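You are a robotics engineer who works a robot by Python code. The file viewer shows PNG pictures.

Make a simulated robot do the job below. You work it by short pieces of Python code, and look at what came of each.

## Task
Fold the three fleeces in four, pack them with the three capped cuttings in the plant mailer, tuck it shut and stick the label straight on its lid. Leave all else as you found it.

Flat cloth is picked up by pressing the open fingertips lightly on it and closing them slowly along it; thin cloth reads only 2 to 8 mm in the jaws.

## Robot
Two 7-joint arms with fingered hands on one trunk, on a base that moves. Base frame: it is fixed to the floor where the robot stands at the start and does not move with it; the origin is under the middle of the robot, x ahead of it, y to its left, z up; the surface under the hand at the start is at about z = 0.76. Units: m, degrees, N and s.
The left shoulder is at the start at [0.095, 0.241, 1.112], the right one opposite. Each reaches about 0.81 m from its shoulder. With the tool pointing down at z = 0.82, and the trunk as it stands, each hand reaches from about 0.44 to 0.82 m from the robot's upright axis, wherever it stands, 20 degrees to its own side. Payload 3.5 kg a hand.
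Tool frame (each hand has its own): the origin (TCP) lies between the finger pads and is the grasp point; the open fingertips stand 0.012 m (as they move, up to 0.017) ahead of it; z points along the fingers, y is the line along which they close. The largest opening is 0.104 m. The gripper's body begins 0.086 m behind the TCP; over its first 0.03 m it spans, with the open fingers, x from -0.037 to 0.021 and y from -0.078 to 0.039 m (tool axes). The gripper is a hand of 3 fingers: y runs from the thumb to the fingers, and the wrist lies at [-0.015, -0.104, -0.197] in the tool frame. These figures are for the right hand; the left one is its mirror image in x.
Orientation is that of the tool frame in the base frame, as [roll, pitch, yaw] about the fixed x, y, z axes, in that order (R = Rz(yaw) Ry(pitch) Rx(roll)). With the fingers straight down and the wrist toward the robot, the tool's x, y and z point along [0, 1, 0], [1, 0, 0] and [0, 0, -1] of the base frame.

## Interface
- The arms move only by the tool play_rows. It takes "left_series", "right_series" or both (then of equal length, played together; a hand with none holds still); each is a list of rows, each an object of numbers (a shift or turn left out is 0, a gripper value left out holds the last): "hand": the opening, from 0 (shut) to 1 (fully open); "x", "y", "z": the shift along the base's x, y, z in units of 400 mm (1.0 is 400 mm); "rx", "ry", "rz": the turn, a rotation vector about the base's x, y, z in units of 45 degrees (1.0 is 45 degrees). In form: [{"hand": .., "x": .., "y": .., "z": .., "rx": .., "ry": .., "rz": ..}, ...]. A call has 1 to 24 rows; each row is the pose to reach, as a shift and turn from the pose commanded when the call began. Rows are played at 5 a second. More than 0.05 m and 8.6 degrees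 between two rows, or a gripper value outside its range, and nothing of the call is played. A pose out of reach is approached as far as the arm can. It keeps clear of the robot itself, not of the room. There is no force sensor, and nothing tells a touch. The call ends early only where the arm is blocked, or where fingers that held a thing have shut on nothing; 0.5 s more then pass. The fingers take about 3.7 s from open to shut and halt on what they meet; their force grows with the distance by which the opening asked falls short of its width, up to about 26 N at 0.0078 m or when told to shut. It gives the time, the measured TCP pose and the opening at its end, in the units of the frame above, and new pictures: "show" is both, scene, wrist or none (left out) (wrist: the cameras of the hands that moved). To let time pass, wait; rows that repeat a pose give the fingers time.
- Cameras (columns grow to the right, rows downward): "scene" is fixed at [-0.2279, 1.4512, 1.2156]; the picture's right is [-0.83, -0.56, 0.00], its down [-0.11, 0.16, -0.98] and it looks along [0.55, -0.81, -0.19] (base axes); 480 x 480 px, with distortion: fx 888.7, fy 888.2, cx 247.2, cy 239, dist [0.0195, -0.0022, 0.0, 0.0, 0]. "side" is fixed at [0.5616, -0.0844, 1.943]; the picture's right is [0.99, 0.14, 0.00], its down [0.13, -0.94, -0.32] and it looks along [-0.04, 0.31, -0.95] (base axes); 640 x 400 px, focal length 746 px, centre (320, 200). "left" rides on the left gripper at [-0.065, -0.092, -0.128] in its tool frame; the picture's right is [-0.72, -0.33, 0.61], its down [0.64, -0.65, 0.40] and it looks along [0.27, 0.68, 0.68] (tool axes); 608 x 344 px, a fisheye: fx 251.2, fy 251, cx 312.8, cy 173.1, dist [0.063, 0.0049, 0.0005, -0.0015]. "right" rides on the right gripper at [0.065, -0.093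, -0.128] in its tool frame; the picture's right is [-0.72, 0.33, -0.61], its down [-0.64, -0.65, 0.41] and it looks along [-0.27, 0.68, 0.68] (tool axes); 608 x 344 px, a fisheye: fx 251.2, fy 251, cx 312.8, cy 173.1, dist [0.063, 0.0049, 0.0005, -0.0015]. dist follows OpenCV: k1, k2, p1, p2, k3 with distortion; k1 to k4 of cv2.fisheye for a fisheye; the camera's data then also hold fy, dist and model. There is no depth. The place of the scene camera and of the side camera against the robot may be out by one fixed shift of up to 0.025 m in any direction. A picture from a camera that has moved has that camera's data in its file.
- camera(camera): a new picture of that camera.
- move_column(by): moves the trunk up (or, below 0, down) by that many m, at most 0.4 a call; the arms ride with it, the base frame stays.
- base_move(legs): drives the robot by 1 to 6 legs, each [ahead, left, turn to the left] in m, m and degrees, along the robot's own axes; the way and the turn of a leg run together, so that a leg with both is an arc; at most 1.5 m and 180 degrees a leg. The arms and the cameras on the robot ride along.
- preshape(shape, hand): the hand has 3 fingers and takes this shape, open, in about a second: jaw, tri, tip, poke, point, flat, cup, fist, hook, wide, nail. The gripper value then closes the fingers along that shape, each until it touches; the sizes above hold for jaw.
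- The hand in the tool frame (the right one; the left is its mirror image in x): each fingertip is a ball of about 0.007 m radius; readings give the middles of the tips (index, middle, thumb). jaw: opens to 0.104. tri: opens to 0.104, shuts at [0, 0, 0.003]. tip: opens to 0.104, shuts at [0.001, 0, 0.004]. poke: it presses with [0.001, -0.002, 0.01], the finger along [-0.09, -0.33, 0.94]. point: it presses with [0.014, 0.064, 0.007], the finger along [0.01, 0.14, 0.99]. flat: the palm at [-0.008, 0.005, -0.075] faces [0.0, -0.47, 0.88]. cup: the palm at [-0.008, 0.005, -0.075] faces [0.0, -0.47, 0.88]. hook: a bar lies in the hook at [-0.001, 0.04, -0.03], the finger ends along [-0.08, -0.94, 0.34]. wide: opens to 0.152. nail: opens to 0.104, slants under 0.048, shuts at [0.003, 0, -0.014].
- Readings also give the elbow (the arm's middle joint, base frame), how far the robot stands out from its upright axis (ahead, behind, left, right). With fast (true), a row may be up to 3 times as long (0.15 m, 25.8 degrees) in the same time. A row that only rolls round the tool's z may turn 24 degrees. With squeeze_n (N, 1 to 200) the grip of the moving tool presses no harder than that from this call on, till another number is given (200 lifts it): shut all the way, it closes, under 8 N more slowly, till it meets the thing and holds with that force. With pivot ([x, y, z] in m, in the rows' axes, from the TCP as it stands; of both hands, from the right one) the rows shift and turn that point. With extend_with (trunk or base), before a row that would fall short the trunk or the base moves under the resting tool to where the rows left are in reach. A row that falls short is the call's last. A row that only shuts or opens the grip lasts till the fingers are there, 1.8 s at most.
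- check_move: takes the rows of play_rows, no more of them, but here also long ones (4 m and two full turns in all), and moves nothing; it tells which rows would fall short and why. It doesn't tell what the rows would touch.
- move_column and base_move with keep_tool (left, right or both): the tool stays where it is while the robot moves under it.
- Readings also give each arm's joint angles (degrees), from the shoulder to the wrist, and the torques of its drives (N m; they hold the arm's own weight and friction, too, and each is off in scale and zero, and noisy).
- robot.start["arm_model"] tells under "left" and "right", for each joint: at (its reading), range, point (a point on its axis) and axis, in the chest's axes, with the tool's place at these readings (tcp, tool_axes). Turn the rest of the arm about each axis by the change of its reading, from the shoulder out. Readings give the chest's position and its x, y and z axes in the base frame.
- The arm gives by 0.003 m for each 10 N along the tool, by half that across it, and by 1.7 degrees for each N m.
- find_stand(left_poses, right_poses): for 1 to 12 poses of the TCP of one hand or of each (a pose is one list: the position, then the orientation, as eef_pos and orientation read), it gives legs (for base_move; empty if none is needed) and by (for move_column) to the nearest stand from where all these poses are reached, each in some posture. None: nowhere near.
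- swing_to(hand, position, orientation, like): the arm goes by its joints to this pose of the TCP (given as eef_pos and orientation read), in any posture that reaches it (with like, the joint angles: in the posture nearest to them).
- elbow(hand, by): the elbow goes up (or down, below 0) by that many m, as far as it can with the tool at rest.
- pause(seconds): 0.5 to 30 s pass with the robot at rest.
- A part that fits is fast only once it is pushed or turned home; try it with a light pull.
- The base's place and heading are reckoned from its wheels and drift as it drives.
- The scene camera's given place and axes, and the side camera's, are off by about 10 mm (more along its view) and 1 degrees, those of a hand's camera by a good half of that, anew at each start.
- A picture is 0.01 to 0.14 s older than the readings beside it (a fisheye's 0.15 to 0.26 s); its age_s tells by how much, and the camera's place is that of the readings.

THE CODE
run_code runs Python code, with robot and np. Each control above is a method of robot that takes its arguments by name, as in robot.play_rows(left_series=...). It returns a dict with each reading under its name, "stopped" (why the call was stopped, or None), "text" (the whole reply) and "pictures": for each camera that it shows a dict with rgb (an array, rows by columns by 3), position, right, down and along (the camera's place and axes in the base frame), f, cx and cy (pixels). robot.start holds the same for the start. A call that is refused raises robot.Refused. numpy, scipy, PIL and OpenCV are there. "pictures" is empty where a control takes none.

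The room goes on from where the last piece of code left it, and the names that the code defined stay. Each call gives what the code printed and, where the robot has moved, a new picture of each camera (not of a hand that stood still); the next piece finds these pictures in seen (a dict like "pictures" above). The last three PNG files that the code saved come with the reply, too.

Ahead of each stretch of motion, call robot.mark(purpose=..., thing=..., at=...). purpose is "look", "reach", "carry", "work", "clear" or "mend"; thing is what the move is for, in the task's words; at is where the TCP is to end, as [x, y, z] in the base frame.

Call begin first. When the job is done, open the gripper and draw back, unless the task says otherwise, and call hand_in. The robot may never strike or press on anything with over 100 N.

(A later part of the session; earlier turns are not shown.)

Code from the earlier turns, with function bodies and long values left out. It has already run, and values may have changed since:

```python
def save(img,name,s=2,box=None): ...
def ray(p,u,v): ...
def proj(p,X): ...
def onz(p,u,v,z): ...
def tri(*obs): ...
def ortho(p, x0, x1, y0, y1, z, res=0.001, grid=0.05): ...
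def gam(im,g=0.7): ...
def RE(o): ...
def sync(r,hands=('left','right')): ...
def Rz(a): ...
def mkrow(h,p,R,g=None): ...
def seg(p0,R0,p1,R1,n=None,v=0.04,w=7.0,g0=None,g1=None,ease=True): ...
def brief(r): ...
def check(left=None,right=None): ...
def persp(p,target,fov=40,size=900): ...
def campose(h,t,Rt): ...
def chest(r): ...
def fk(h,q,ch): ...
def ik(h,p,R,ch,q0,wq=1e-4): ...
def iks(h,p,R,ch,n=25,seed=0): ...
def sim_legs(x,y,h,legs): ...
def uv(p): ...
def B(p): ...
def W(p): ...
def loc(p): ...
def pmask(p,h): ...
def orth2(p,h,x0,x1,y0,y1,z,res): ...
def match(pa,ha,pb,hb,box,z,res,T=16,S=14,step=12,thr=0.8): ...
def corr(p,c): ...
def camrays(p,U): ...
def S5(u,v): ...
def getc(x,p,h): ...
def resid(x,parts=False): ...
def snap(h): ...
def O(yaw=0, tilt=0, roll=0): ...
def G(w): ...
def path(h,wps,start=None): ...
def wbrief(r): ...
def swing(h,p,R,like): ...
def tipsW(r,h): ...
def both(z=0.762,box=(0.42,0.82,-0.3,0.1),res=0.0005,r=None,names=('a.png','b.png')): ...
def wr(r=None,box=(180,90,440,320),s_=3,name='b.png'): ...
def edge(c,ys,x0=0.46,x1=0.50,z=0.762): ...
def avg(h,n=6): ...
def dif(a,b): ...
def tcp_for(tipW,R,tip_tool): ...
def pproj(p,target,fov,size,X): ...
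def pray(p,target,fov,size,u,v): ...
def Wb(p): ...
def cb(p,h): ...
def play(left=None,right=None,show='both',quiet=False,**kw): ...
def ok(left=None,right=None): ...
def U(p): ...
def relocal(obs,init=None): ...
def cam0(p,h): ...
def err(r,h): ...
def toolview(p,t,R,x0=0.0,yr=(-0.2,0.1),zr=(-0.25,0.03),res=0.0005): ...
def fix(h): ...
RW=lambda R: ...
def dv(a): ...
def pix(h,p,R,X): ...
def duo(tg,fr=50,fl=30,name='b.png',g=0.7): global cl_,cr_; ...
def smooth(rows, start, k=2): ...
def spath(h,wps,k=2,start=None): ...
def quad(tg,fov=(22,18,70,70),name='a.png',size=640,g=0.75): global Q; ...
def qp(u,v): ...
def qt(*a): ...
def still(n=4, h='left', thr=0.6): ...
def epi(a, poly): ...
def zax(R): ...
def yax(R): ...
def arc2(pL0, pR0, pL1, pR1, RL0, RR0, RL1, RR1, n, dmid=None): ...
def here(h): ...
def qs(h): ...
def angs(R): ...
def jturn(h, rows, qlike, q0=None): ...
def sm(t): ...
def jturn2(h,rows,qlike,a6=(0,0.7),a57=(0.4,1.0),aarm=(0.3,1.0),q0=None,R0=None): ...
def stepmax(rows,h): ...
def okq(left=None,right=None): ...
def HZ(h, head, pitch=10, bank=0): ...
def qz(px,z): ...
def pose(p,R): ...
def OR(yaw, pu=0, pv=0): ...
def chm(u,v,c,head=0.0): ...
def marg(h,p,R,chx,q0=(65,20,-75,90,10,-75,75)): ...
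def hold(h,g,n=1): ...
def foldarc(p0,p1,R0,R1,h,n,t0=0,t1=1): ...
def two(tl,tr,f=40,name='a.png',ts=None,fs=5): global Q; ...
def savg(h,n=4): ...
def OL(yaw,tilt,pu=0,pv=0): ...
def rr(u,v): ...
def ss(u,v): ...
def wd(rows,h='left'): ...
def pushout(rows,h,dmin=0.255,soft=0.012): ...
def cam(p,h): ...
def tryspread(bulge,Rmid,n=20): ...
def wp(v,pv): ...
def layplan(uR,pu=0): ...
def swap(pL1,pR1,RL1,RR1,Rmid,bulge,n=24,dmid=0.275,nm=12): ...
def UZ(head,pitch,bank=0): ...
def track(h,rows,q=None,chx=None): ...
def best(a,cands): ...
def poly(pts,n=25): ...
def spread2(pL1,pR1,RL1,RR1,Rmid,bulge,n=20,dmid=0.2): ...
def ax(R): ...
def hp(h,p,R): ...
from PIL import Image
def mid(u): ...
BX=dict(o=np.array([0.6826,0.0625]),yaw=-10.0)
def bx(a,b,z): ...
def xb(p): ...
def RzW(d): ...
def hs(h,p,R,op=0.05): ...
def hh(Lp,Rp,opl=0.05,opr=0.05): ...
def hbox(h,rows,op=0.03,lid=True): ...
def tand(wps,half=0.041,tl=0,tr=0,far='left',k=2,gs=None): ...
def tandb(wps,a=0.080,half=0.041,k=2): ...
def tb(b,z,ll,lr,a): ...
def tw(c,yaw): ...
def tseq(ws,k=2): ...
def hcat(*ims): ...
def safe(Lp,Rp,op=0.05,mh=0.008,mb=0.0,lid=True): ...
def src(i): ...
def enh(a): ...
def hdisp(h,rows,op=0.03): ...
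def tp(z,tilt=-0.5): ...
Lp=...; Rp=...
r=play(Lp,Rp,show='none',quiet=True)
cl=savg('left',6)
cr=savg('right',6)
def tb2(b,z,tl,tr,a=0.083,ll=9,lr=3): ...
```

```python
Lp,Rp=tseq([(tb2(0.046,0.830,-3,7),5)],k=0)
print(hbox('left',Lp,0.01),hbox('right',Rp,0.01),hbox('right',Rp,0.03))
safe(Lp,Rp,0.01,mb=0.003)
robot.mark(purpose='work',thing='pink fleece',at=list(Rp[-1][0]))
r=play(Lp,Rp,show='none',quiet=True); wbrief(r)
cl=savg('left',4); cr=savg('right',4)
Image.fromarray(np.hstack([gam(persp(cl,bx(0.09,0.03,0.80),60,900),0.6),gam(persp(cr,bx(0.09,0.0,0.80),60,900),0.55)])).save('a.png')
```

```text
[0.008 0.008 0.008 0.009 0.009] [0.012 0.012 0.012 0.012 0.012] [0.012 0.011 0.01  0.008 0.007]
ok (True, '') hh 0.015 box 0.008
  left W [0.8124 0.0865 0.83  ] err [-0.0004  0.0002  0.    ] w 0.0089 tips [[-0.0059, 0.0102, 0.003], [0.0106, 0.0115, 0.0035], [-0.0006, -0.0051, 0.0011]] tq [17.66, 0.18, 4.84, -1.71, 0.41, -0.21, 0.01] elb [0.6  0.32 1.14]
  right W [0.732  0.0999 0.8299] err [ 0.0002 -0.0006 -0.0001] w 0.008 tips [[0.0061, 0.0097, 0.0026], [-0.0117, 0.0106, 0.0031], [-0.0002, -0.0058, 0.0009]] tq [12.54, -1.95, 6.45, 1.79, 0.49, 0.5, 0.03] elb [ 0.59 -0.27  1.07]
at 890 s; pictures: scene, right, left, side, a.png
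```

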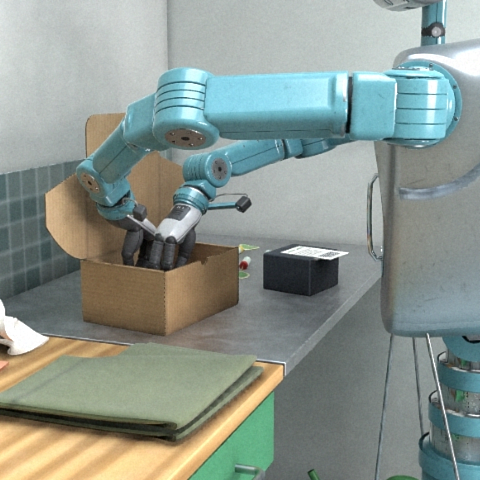

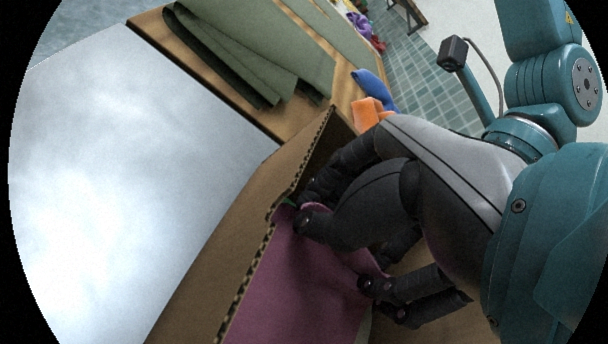

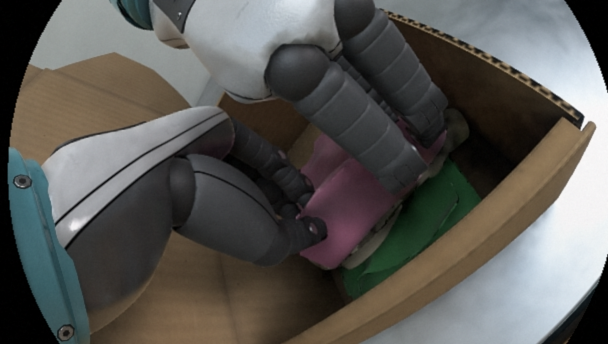

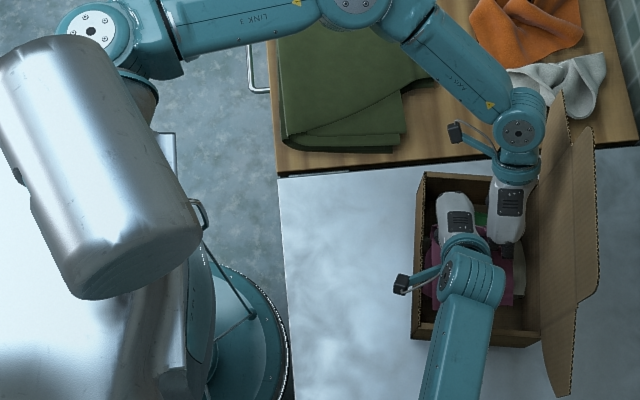

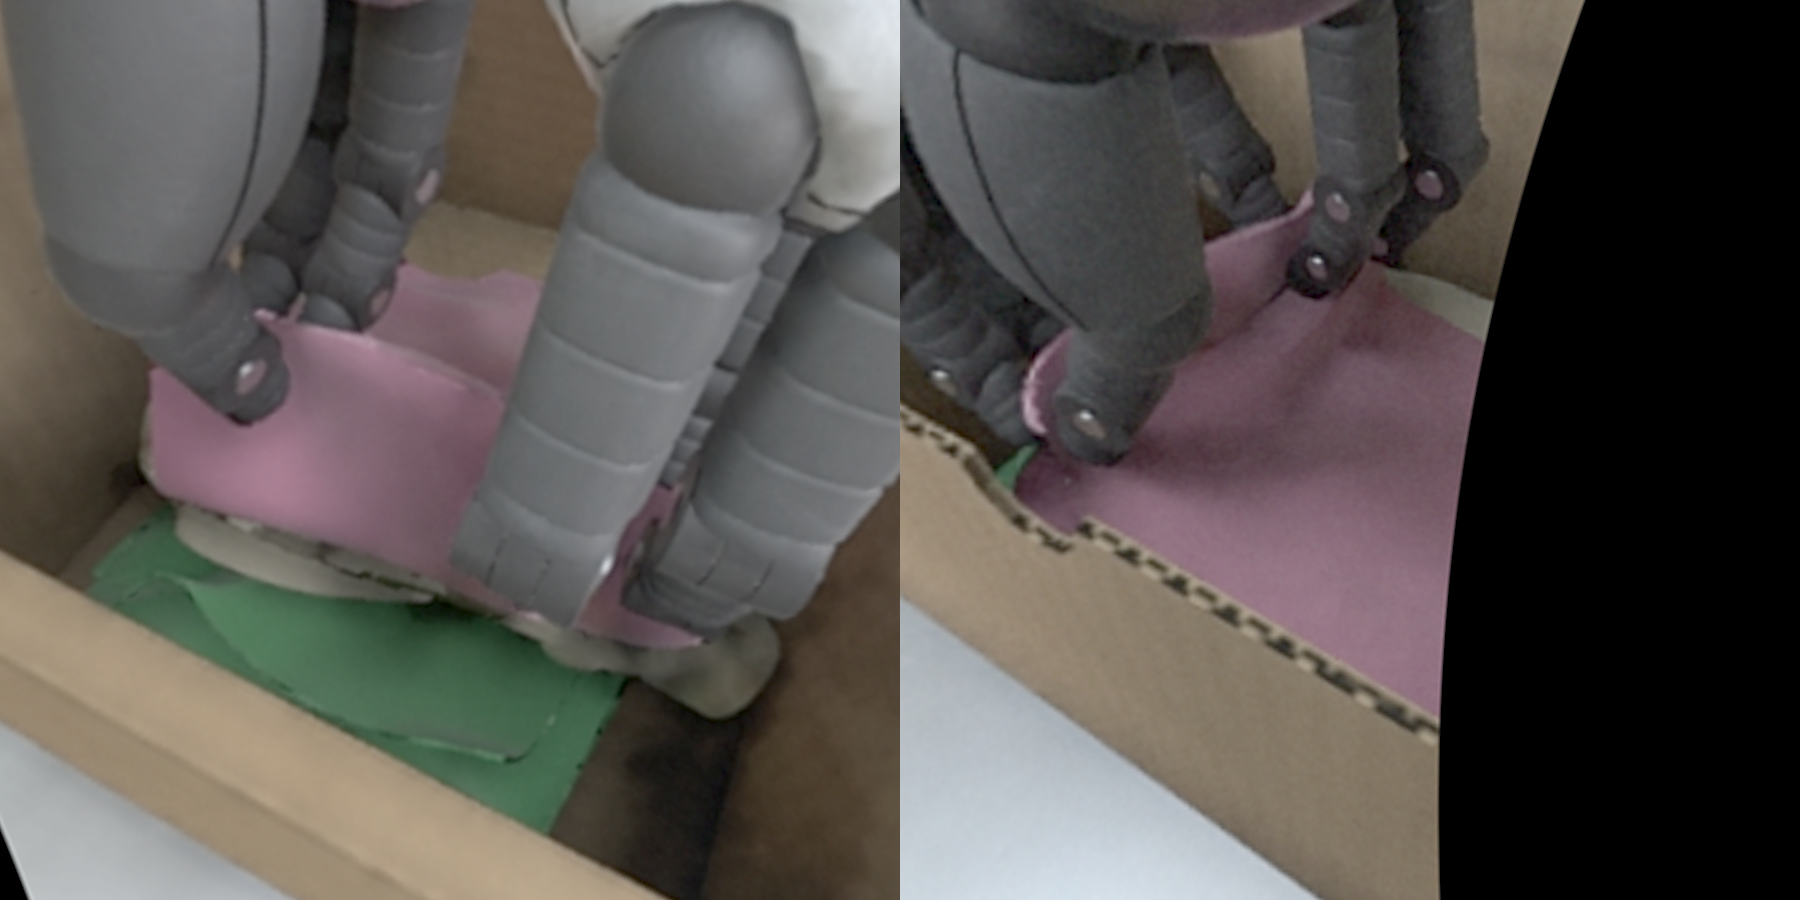

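```python
g28=G(0.028)
Lp,Rp=tseq([(tb2(0.049,0.828,-3,7),5,G(0.010),g28),(tb2(0.050,0.86,-3,7),3,g28,g28),(tb2(0.050,0.91,-1,5),3,g28,g28),(tb2(0.04,0.95,1,1,0.075),2,g28,g28)],k=1)
print(hbox('left',Lp,0.028).min(),hbox('right',Rp,0.028).min())
safe(Lp,Rp,0.028,mb=0.003)
robot.mark(purpose='clear',thing='pink fleece',at=list(Rp[-1][0]))
r=play(Lp,Rp,show='none',quiet=True); wbrief(r)
quad(bx(0.08,0.01,0.79),fov=(12,14,60,60),g=0.65,size=700)
```

```text
0.002 0.005
ok (True, '') hh 0.015 box 0.002
Traceback (most recent call last):
  File "code388", line 4, in <module>
    safe(Lp,Rp,0.028,mb=0.003)
    ~~~~^^^^^^^^^^^^^^^^^^^^^^
  File "code332", line 7, in safe
    print('ok',o,'hh',a,'box',b); assert o[0] and a>=mh and b>=mb
                                         ^^^^^^^^^^^^^^^^^^^^^^^^
AssertionError
at 890 s; pictures: scene, side
```

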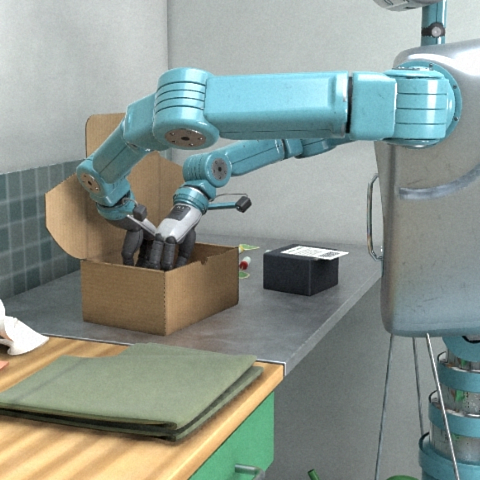

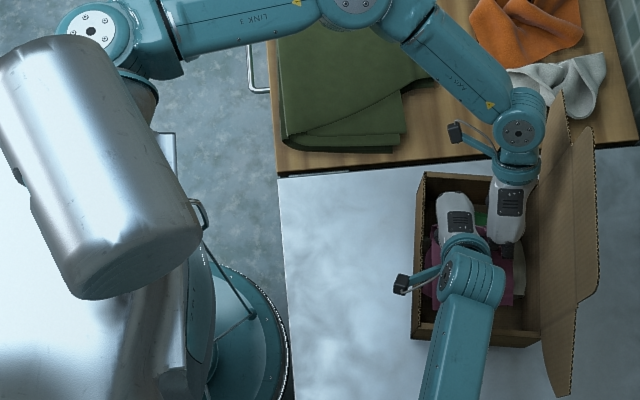

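```python
g26=G(0.026)
Lp,Rp=tseq([(tb2(0.046,0.829,-4,7),5,G(0.010),g26),(tb2(0.047,0.86,-4,7),3,g26,g26),(tb2(0.048,0.91,-1,5),3,g26,g26),(tb2(0.04,0.95,1,1,0.075),2,g26,g26)],k=1)
safe(Lp,Rp,0.026,mb=0.003)
robot.mark(purpose='clear',thing='pink fleece',at=list(Rp[-1][0]))
r=play(Lp,Rp,show='none',quiet=True); wbrief(r)
quad(bx(0.08,0.01,0.79),fov=(12,14,60,60),g=0.65,size=700)
```

```text
ok (True, '') hh 0.015 box 0.006
  left W [0.804  0.0821 0.9504] err [0.0001 0.0004 0.0004] w 0.0253 tips [[-0.006, 0.0198, 0.0045], [0.0115, 0.0194, 0.0042], [-0.0004, -0.0214, 0.0035]] tq [16.21, -0.34, 5.25, -2.12, 0.58, -0.08, 0.0] elb [0.58 0.35 1.21]
  right W [0.7233 0.096  0.95  ] err [0.0002 0.0001 0.    ] w 0.0247 tips [[0.006, 0.0197, 0.004], [-0.011, 0.0196, 0.0037], [0.0006, -0.0203, 0.0034]] tq [13.46, -0.72, 6.75, 0.86, 0.27, 0.41, 0.12] elb [ 0.6  -0.27  1.15]
at 893 s; pictures: scene, right, left, side, a.png
```

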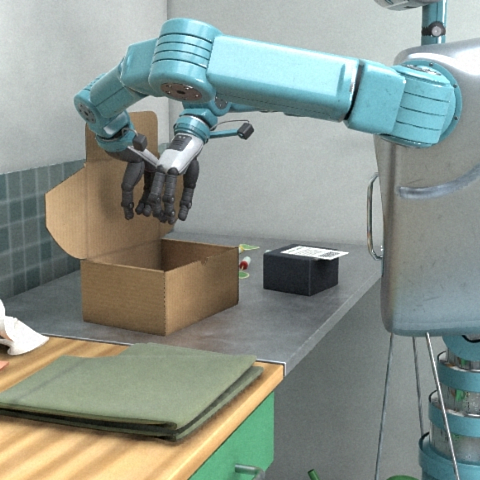

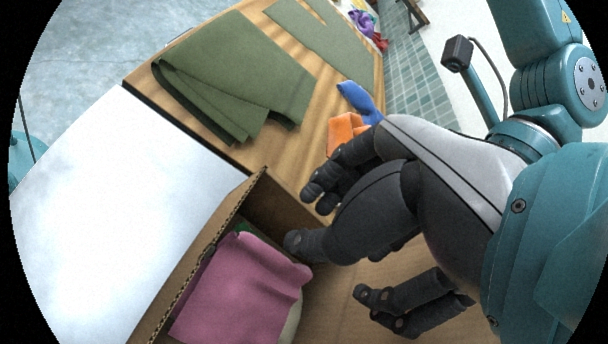

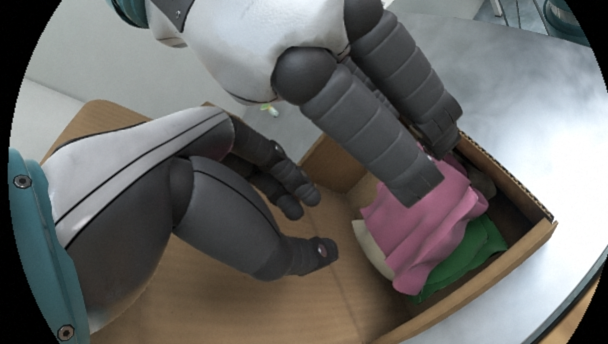

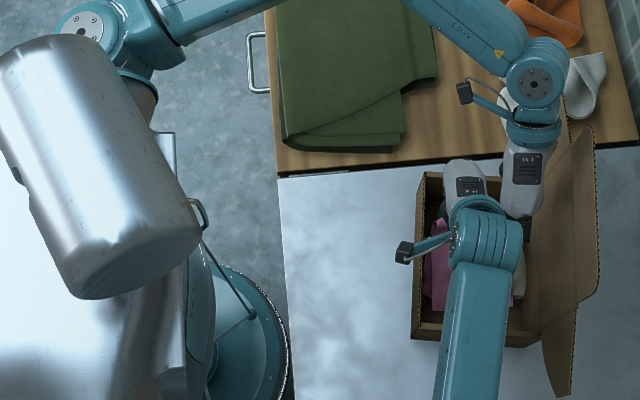

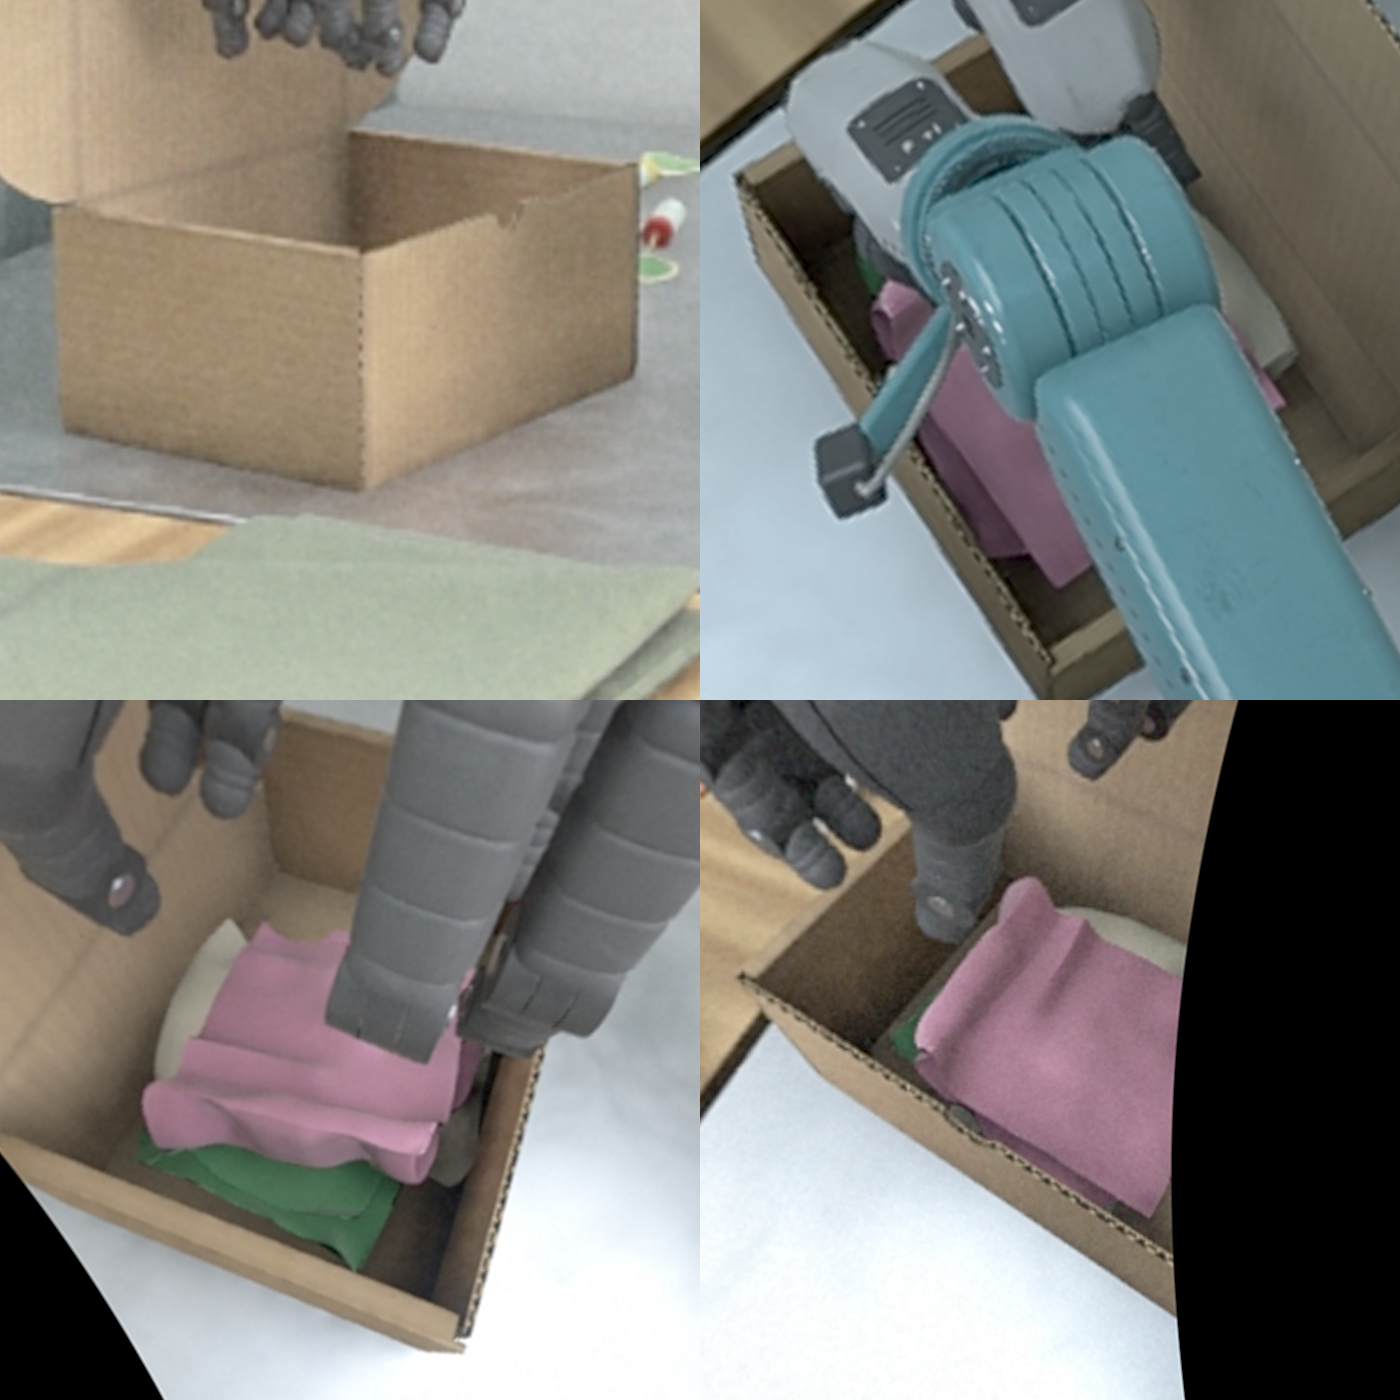

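```python
g32=G(0.034)
Rp=spath('right',[dict(p=[0.70,-0.01,0.955],R=O(68,3),n=4,g0=g26,g1=g32),dict(p=[0.705,-0.20,0.94],R=O(35,8),n=6),dict(p=[0.775,-0.40,0.89],R=O(10,8),n=6),dict(p=[0.812,-0.455,0.835],R=O(3,6),n=4,ease=True)])
Lp=spath('left',[dict(p=bx(0.112,0.11,0.96),R=RzW(-10)*OL(-90,1,9,0),n=4,g0=g26,g1=g26),dict(p=bx(0.10,0.19,0.975),R=RzW(-12)*OL(-90,6,10,0),n=6,ease=True)]); Lp+=[Lp[-1]]*(len(Rp)-len(Lp))
print(hh(Lp,Rp,0.03,0.03).min(),hdisp('right',Rp).min(),stepmax(Rp,'right'),track('right',Rp)[-1],wd(Lp).max())
safe(Lp,Rp,0.03)
robot.mark(purpose='reach',thing='yellow-capped cutting',at=list(B([0.82,-0.46,0.772])))
r=play(Lp,Rp,show='none',quiet=True); wbrief(r)
cr=savg('right',4); cs=savg('side',4)
Image.fromarray(gam(ortho(cr,0.58,0.90,-0.62,-0.22,0.7685,0.0004,0.02),0.8)).save('a.png')
cl=savg('left',4)
Image.fromarray(np.hstack([gam(ortho(cs,0.64,0.90,-0.11,0.20,0.795,0.0004,0.02),0.65),gam(persp(cl,bx(0.08,0,0.79),50,650),0.7)])).save('b.png')
```

```text
0.019 0.096 (5.6, np.float64(0.036)) (array([ 86.5305,  70.9591, -96.9569,  79.7071,  79.2935, -27.3457,
        13.5382]), np.float64(2.5505855925515472e-06), array([ 0.4262, -0.4917,  1.1166]), array([ 0.6885, -0.4766,  1.0202])) 0.531
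ok (True, '') hh 0.019 box 0.026
  left W [0.8137 0.2323 0.9756] err [-0.0003 -0.      0.0006] w 0.0254 tips [[-0.006, 0.0198, 0.0045], [0.0115, 0.0194, 0.0042], [-0.0004, -0.0214, 0.0035]] tq [15.74, -1.21, 5.01, -1.65, 0.7, 0.02, 0.03] elb [0.55 0.43 1.2 ]
  right W [ 0.8113 -0.4551  0.835 ] err [-0.0006 -0.0002  0.    ] w 0.0333 tips [[0.0058, 0.0249, 0.0041], [-0.0108, 0.0238, 0.0044], [-0.0001, -0.0254, 0.0026]] tq [9.75, 2.94, 6.01, 0.49, 0.06, 0.52, 0.09] elb [ 0.43 -0.49  1.12]
at 898 s; pictures: scene, right, left, side, a.png, b.png
```

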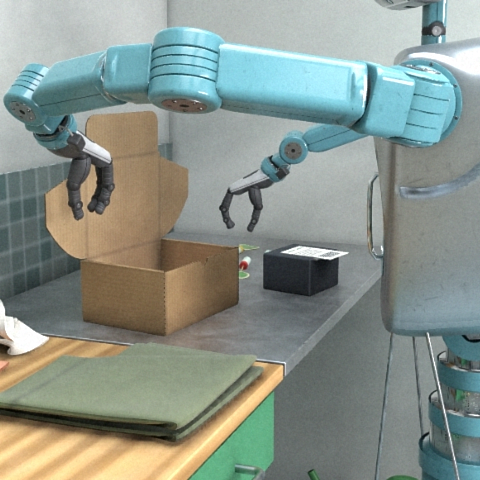

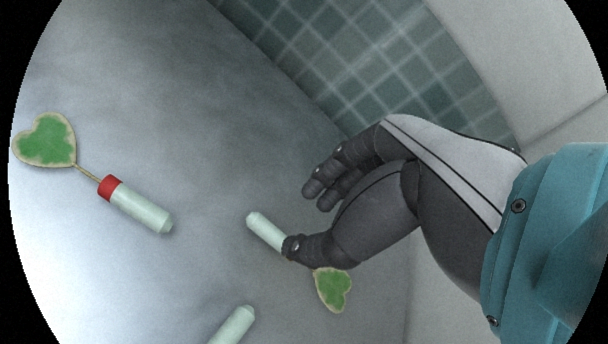

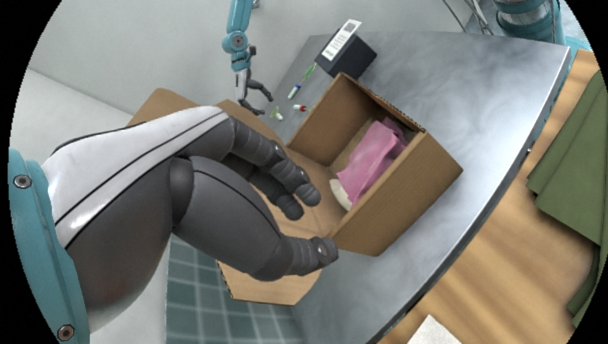

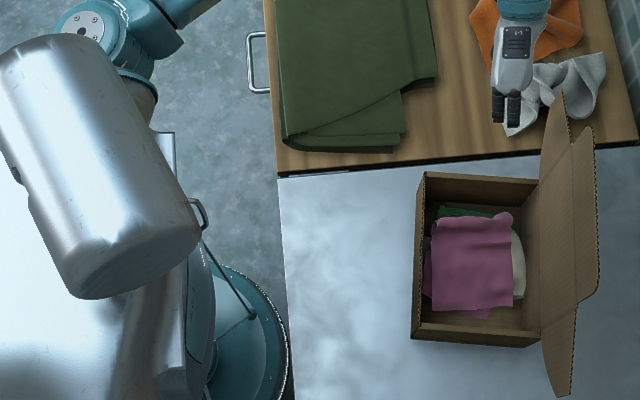

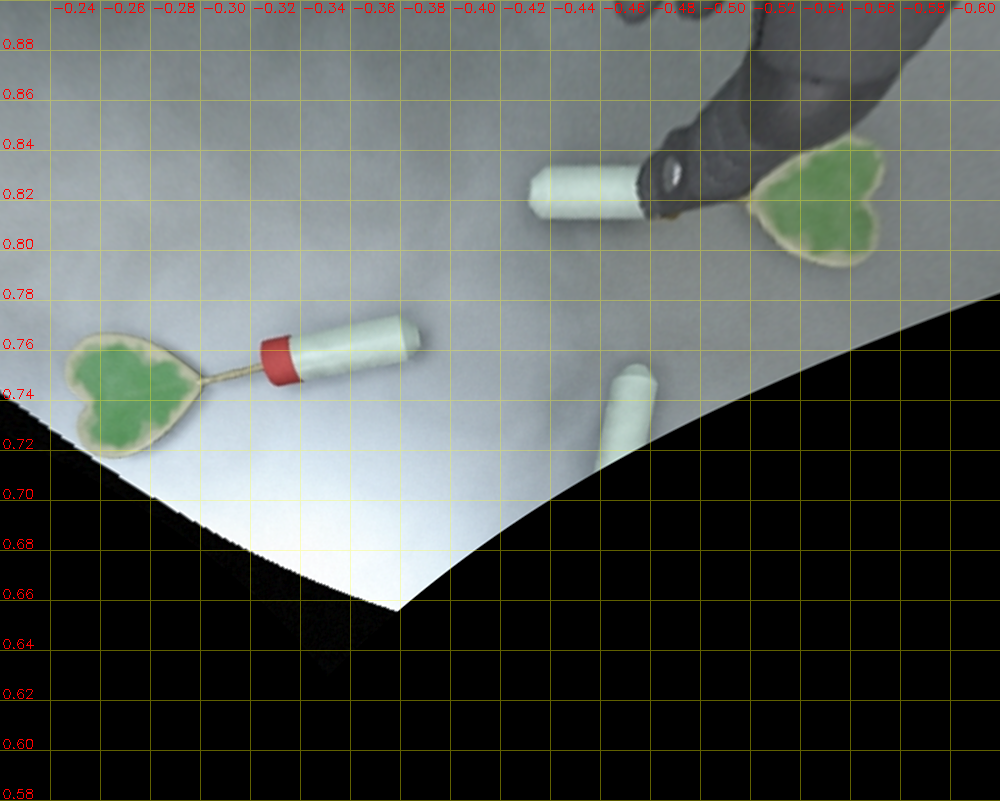

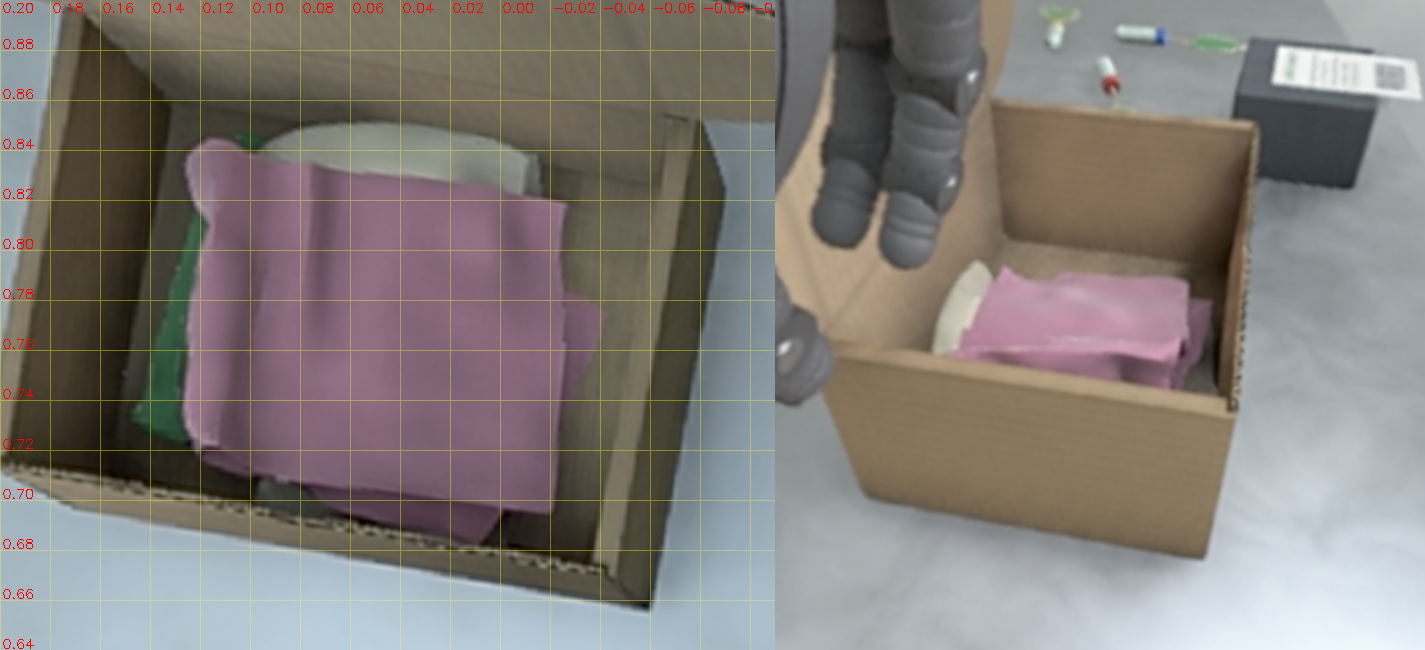

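```python
for a,b,t in ((0.050,0.03,-18),(0.050,0.03,-24),(0.055,0.03,-15),(0.09,-0.04,0),(0.125,-0.04,18),(0.128,-0.04,24),(0.128,-0.04,30)):
    x=[(B(bx(a,b,0.811)),O(-10,t),None)]; print(a,b,t,hbox('right',x,0.017),hbox('right',x,0.028),wd(x,'right'))
pg=np.array([0.8225,-0.461,0.7738]); Rg=O(-1,-6)
Rp=spath('right',[dict(p=pg+[0,0,0.025],R=Rg,n=4),dict(p=pg,n=4,ease=True)],k=1)
print(track('right',Rp)[-1]); safe(None,Rp)
robot.mark(purpose='reach',thing='yellow-capped cutting',at=list(B(pg)))
r=play(None,Rp,show='none',quiet=True); wbrief(r); print(tipsW(r,'right'))
cr=savg('right',3); cc=savg('scene',3)
Image.fromarray(np.hstack([gam(persp(cr,pg,50,700),0.8),gam(persp(cc,pg,5,700),0.8)])).save('a.png')
```

```text
0.05 0.03 -18 [0.006] [0.003] [0.505]
0.05 0.03 -24 [0.011] [0.009] [0.52]
0.055 0.03 -15 [0.008] [0.006] [0.501]
0.09 -0.04 0 [0.024] [0.021] [0.446]
0.125 -0.04 18 [0.001] [-0.002] [0.447]
0.128 -0.04 24 [-0.002] [-0.002] [0.447]
0.128 -0.04 30 [-0.007] [-0.007] [0.448]
(array([ 83.0104,  57.1145, -97.9746,  58.4922,  91.4825, -35.2832,
         4.158 ]), np.float64(4.729712399444098e-07), array([ 0.4826, -0.4532,  1.0912]), array([ 0.739 , -0.4747,  0.9808]))
ok (True, '') hh 9 box 0.217
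  left W [0.8137 0.2323 0.9756] err [-0.0003 -0.      0.0006] w 0.0254 tips [[-0.006, 0.0198, 0.0045], [0.0115, 0.0194, 0.0042], [-0.0004, -0.0214, 0.0035]] tq [15.83, -1.21, 4.98, -1.36, 0.67, 0.0, 0.05] elb [0.55 0.43 1.2 ]
  right W [ 0.8225 -0.4609  0.7745] err [-0.      0.0001  0.0007] w 0.0333 tips [[0.0058, 0.0249, 0.0041], [-0.0108, 0.0238, 0.0044], [-0.0001, -0.0254, 0.0026]] tq [10.51, 2.47, 5.09, -0.2, 0.17, 0.41, -0.01] elb [ 0.48 -0.45  1.09]
[[ 0.847  -0.4554  0.7679]
 [ 0.8456 -0.472   0.7677]
 [ 0.797  -0.4606  0.7745]]
at 899 s; pictures: scene, right, side, a.png
```

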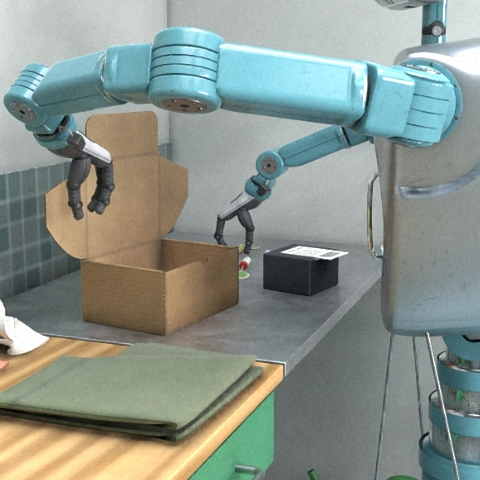

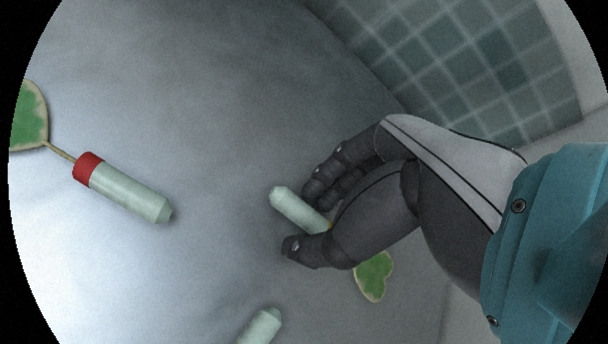

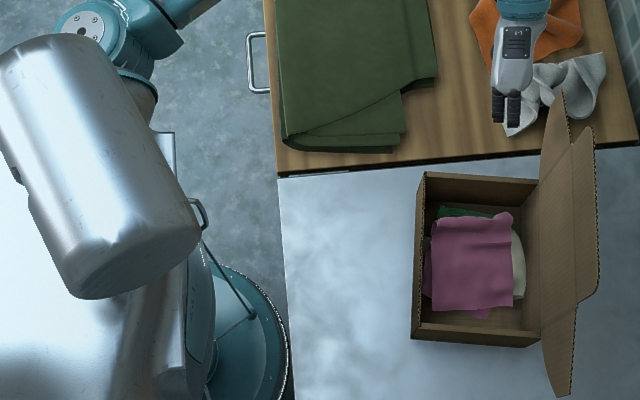

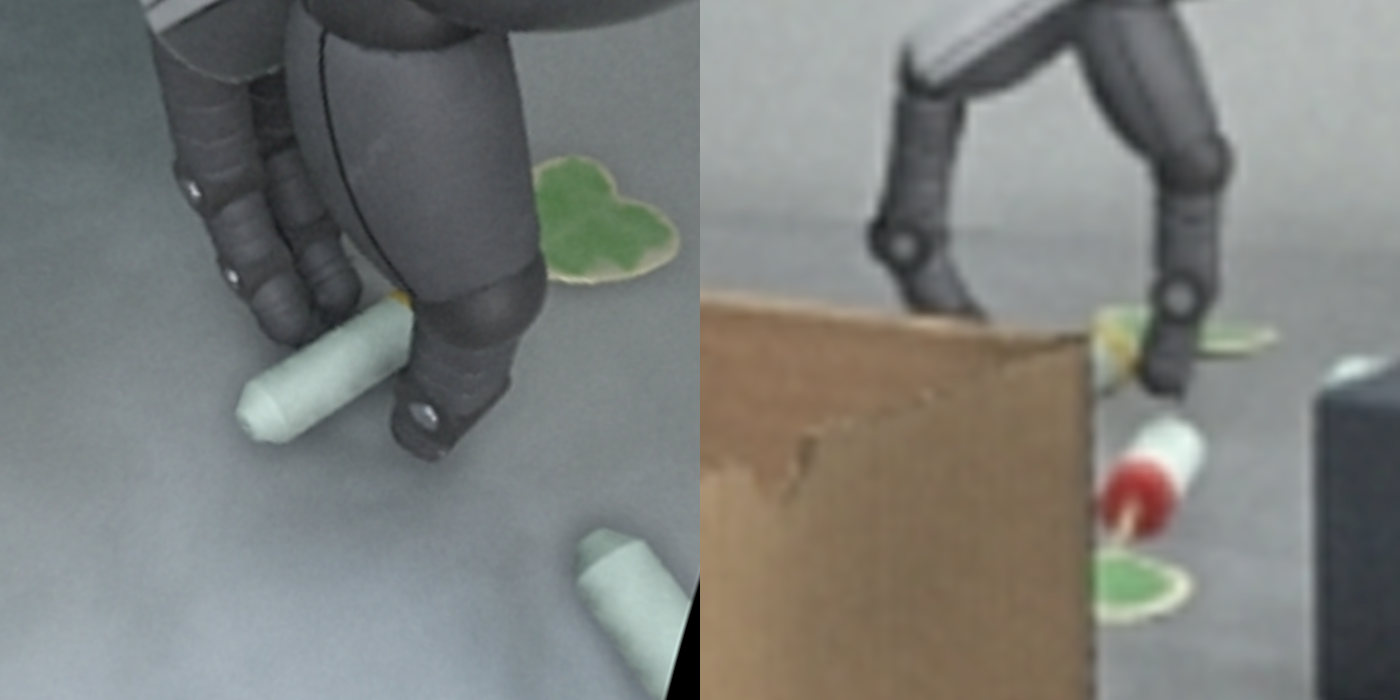

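```python
pg=np.array([0.8228,-0.461,0.7728]); Rg=O(-1,-2.5)
Rp=path('right',[dict(p=pg,R=Rg,n=3,g0=G(0.033),g1=G(0.022),ease=False)]); Rp+=[(Rp[-1][0],Rp[-1][1],0.0)]*2
robot.mark(purpose='reach',thing='yellow-capped cutting',at=list(B(pg)))
r=play(None,Rp,show='none',quiet=True,squeeze_n=5); wbrief(r); print(tipsW(r,'right'))
cr=savg('right',2)
Image.fromarray(gam(persp(cr,pg,50,700),0.8)).save('a.png')
```

```text
left W [0.8138 0.2323 0.9755] err [-0.0002 -0.      0.0005] w 0.0254 tips [[-0.006, 0.0198, 0.0045], [0.0115, 0.0194, 0.0042], [-0.0004, -0.0214, 0.0035]] tq [15.98, -1.27, 4.93, -1.43, 0.67, -0.01, 0.04] elb [0.55 0.43 1.2 ]
  right W [ 0.8228 -0.4614  0.7733] err [ 0.0001 -0.0003  0.0005] w 0.0141 tips [[0.0065, 0.0139, 0.004], [-0.0104, 0.0137, 0.0039], [0.0005, -0.0149, 0.0029]] tq [10.92, 3.05, 4.87, 0.19, 0.19, 0.34, 0.05] elb [ 0.47 -0.46  1.09]
[[ 0.8366 -0.455   0.7687]
 [ 0.8362 -0.4719  0.7688]
 [ 0.8078 -0.4607  0.7711]]
at 902 s; pictures: scene, right, side, a.png
```

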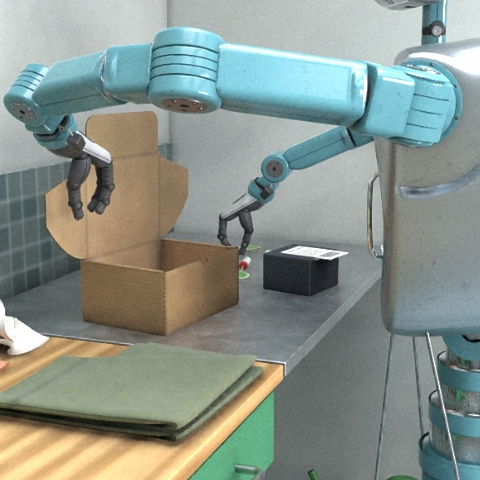

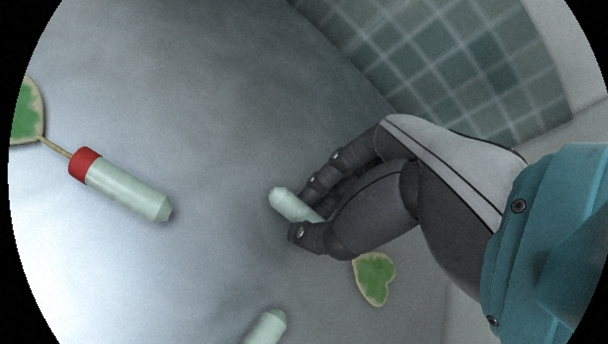

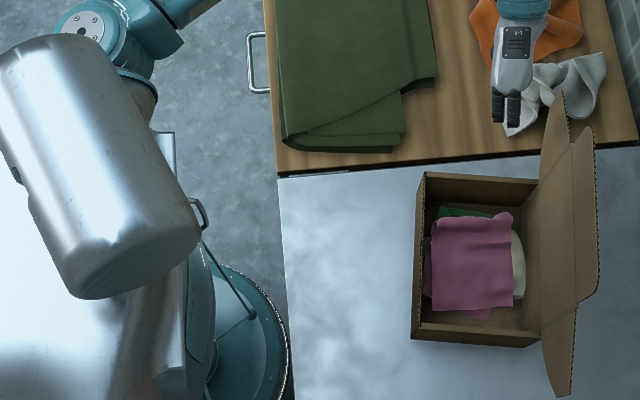

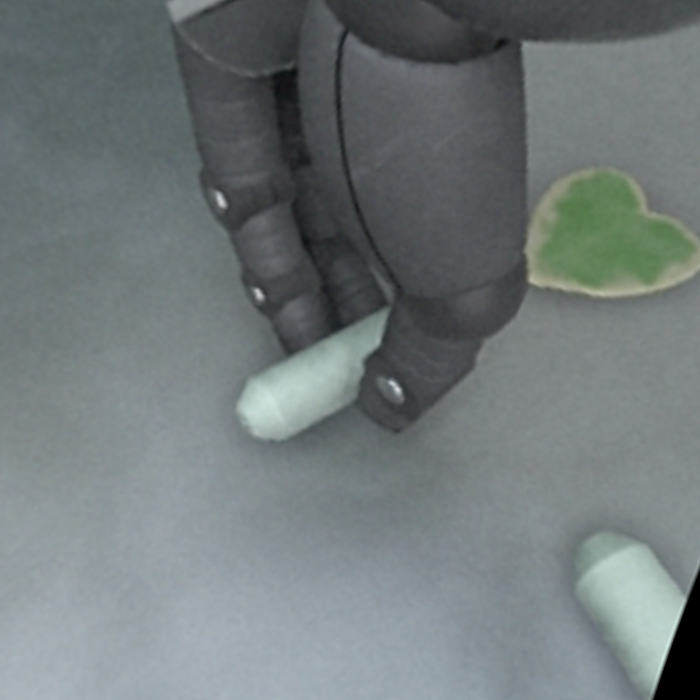

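```python
pP=bx(0.049,0.030,0.809); RP=O(-10,-20)
Rp=spath('right',[dict(p=pg+[-0.003,0.003,0.04],R=Rg,n=4),dict(p=[0.76,-0.36,0.91],R=O(-3,0),n=5),dict(p=[0.715,-0.19,0.94],R=O(-7,-3),n=6),dict(p=bx(0.052,-0.02,0.935),R=O(-10,-14),n=7),dict(p=bx(0.052,0.028,0.89),R=RP,n=3),dict(p=pP,R=RP,n=7,ease=True)])
Lh=hold('left',None,len(Rp)); print(hh(Lh,Rp,0.026,0.017).min(),hdisp('right',Rp).min(),stepmax(Rp,'right'),hbox('right',Rp,0.017))
safe(None,Rp,0.017,mb=0.005)
robot.mark(purpose='carry',thing='yellow-capped cutting',at=list(B(pP)))
r=play(None,Rp,show='none',quiet=True); wbrief(r)
quad(bx(0.06,0.0,0.80),fov=(12,12,40,80),g=0.65,size=700)
```

```text
0.055 0.1 (1.9, np.float64(0.032)) [0.218 0.218 0.216 0.211 0.202 0.19  0.179 0.17  0.161 0.147 0.121 0.096
 0.072 0.053 0.039 0.038 0.04  0.042 0.045 0.047 0.049 0.05  0.049 0.04
 0.031 0.025 0.022 0.016 0.012 0.01  0.007 0.007]
ok (True, '') hh 9 box 0.007
  left W [0.8138 0.2323 0.9755] err [-0.0002 -0.      0.0005] w 0.0254 tips [[-0.006, 0.0198, 0.0045], [0.0115, 0.0194, 0.0042], [-0.0004, -0.0214, 0.0035]] tq [16.12, -1.27, 4.97, -1.46, 0.68, 0.0, 0.04] elb [0.55 0.43 1.19]
  right W [0.736  0.0835 0.8096] err [-0.     -0.      0.0006] w 0.0118 tips [[0.0058, 0.0114, 0.004], [-0.0105, 0.0135, 0.0045], [0.0001, -0.0128, 0.0029]] tq [12.76, -1.1, 5.47, 0.84, -0.19, 0.0, 0.04] elb [ 0.6  -0.18  1.08]
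at 909 s; pictures: scene, right, side, a.png
```

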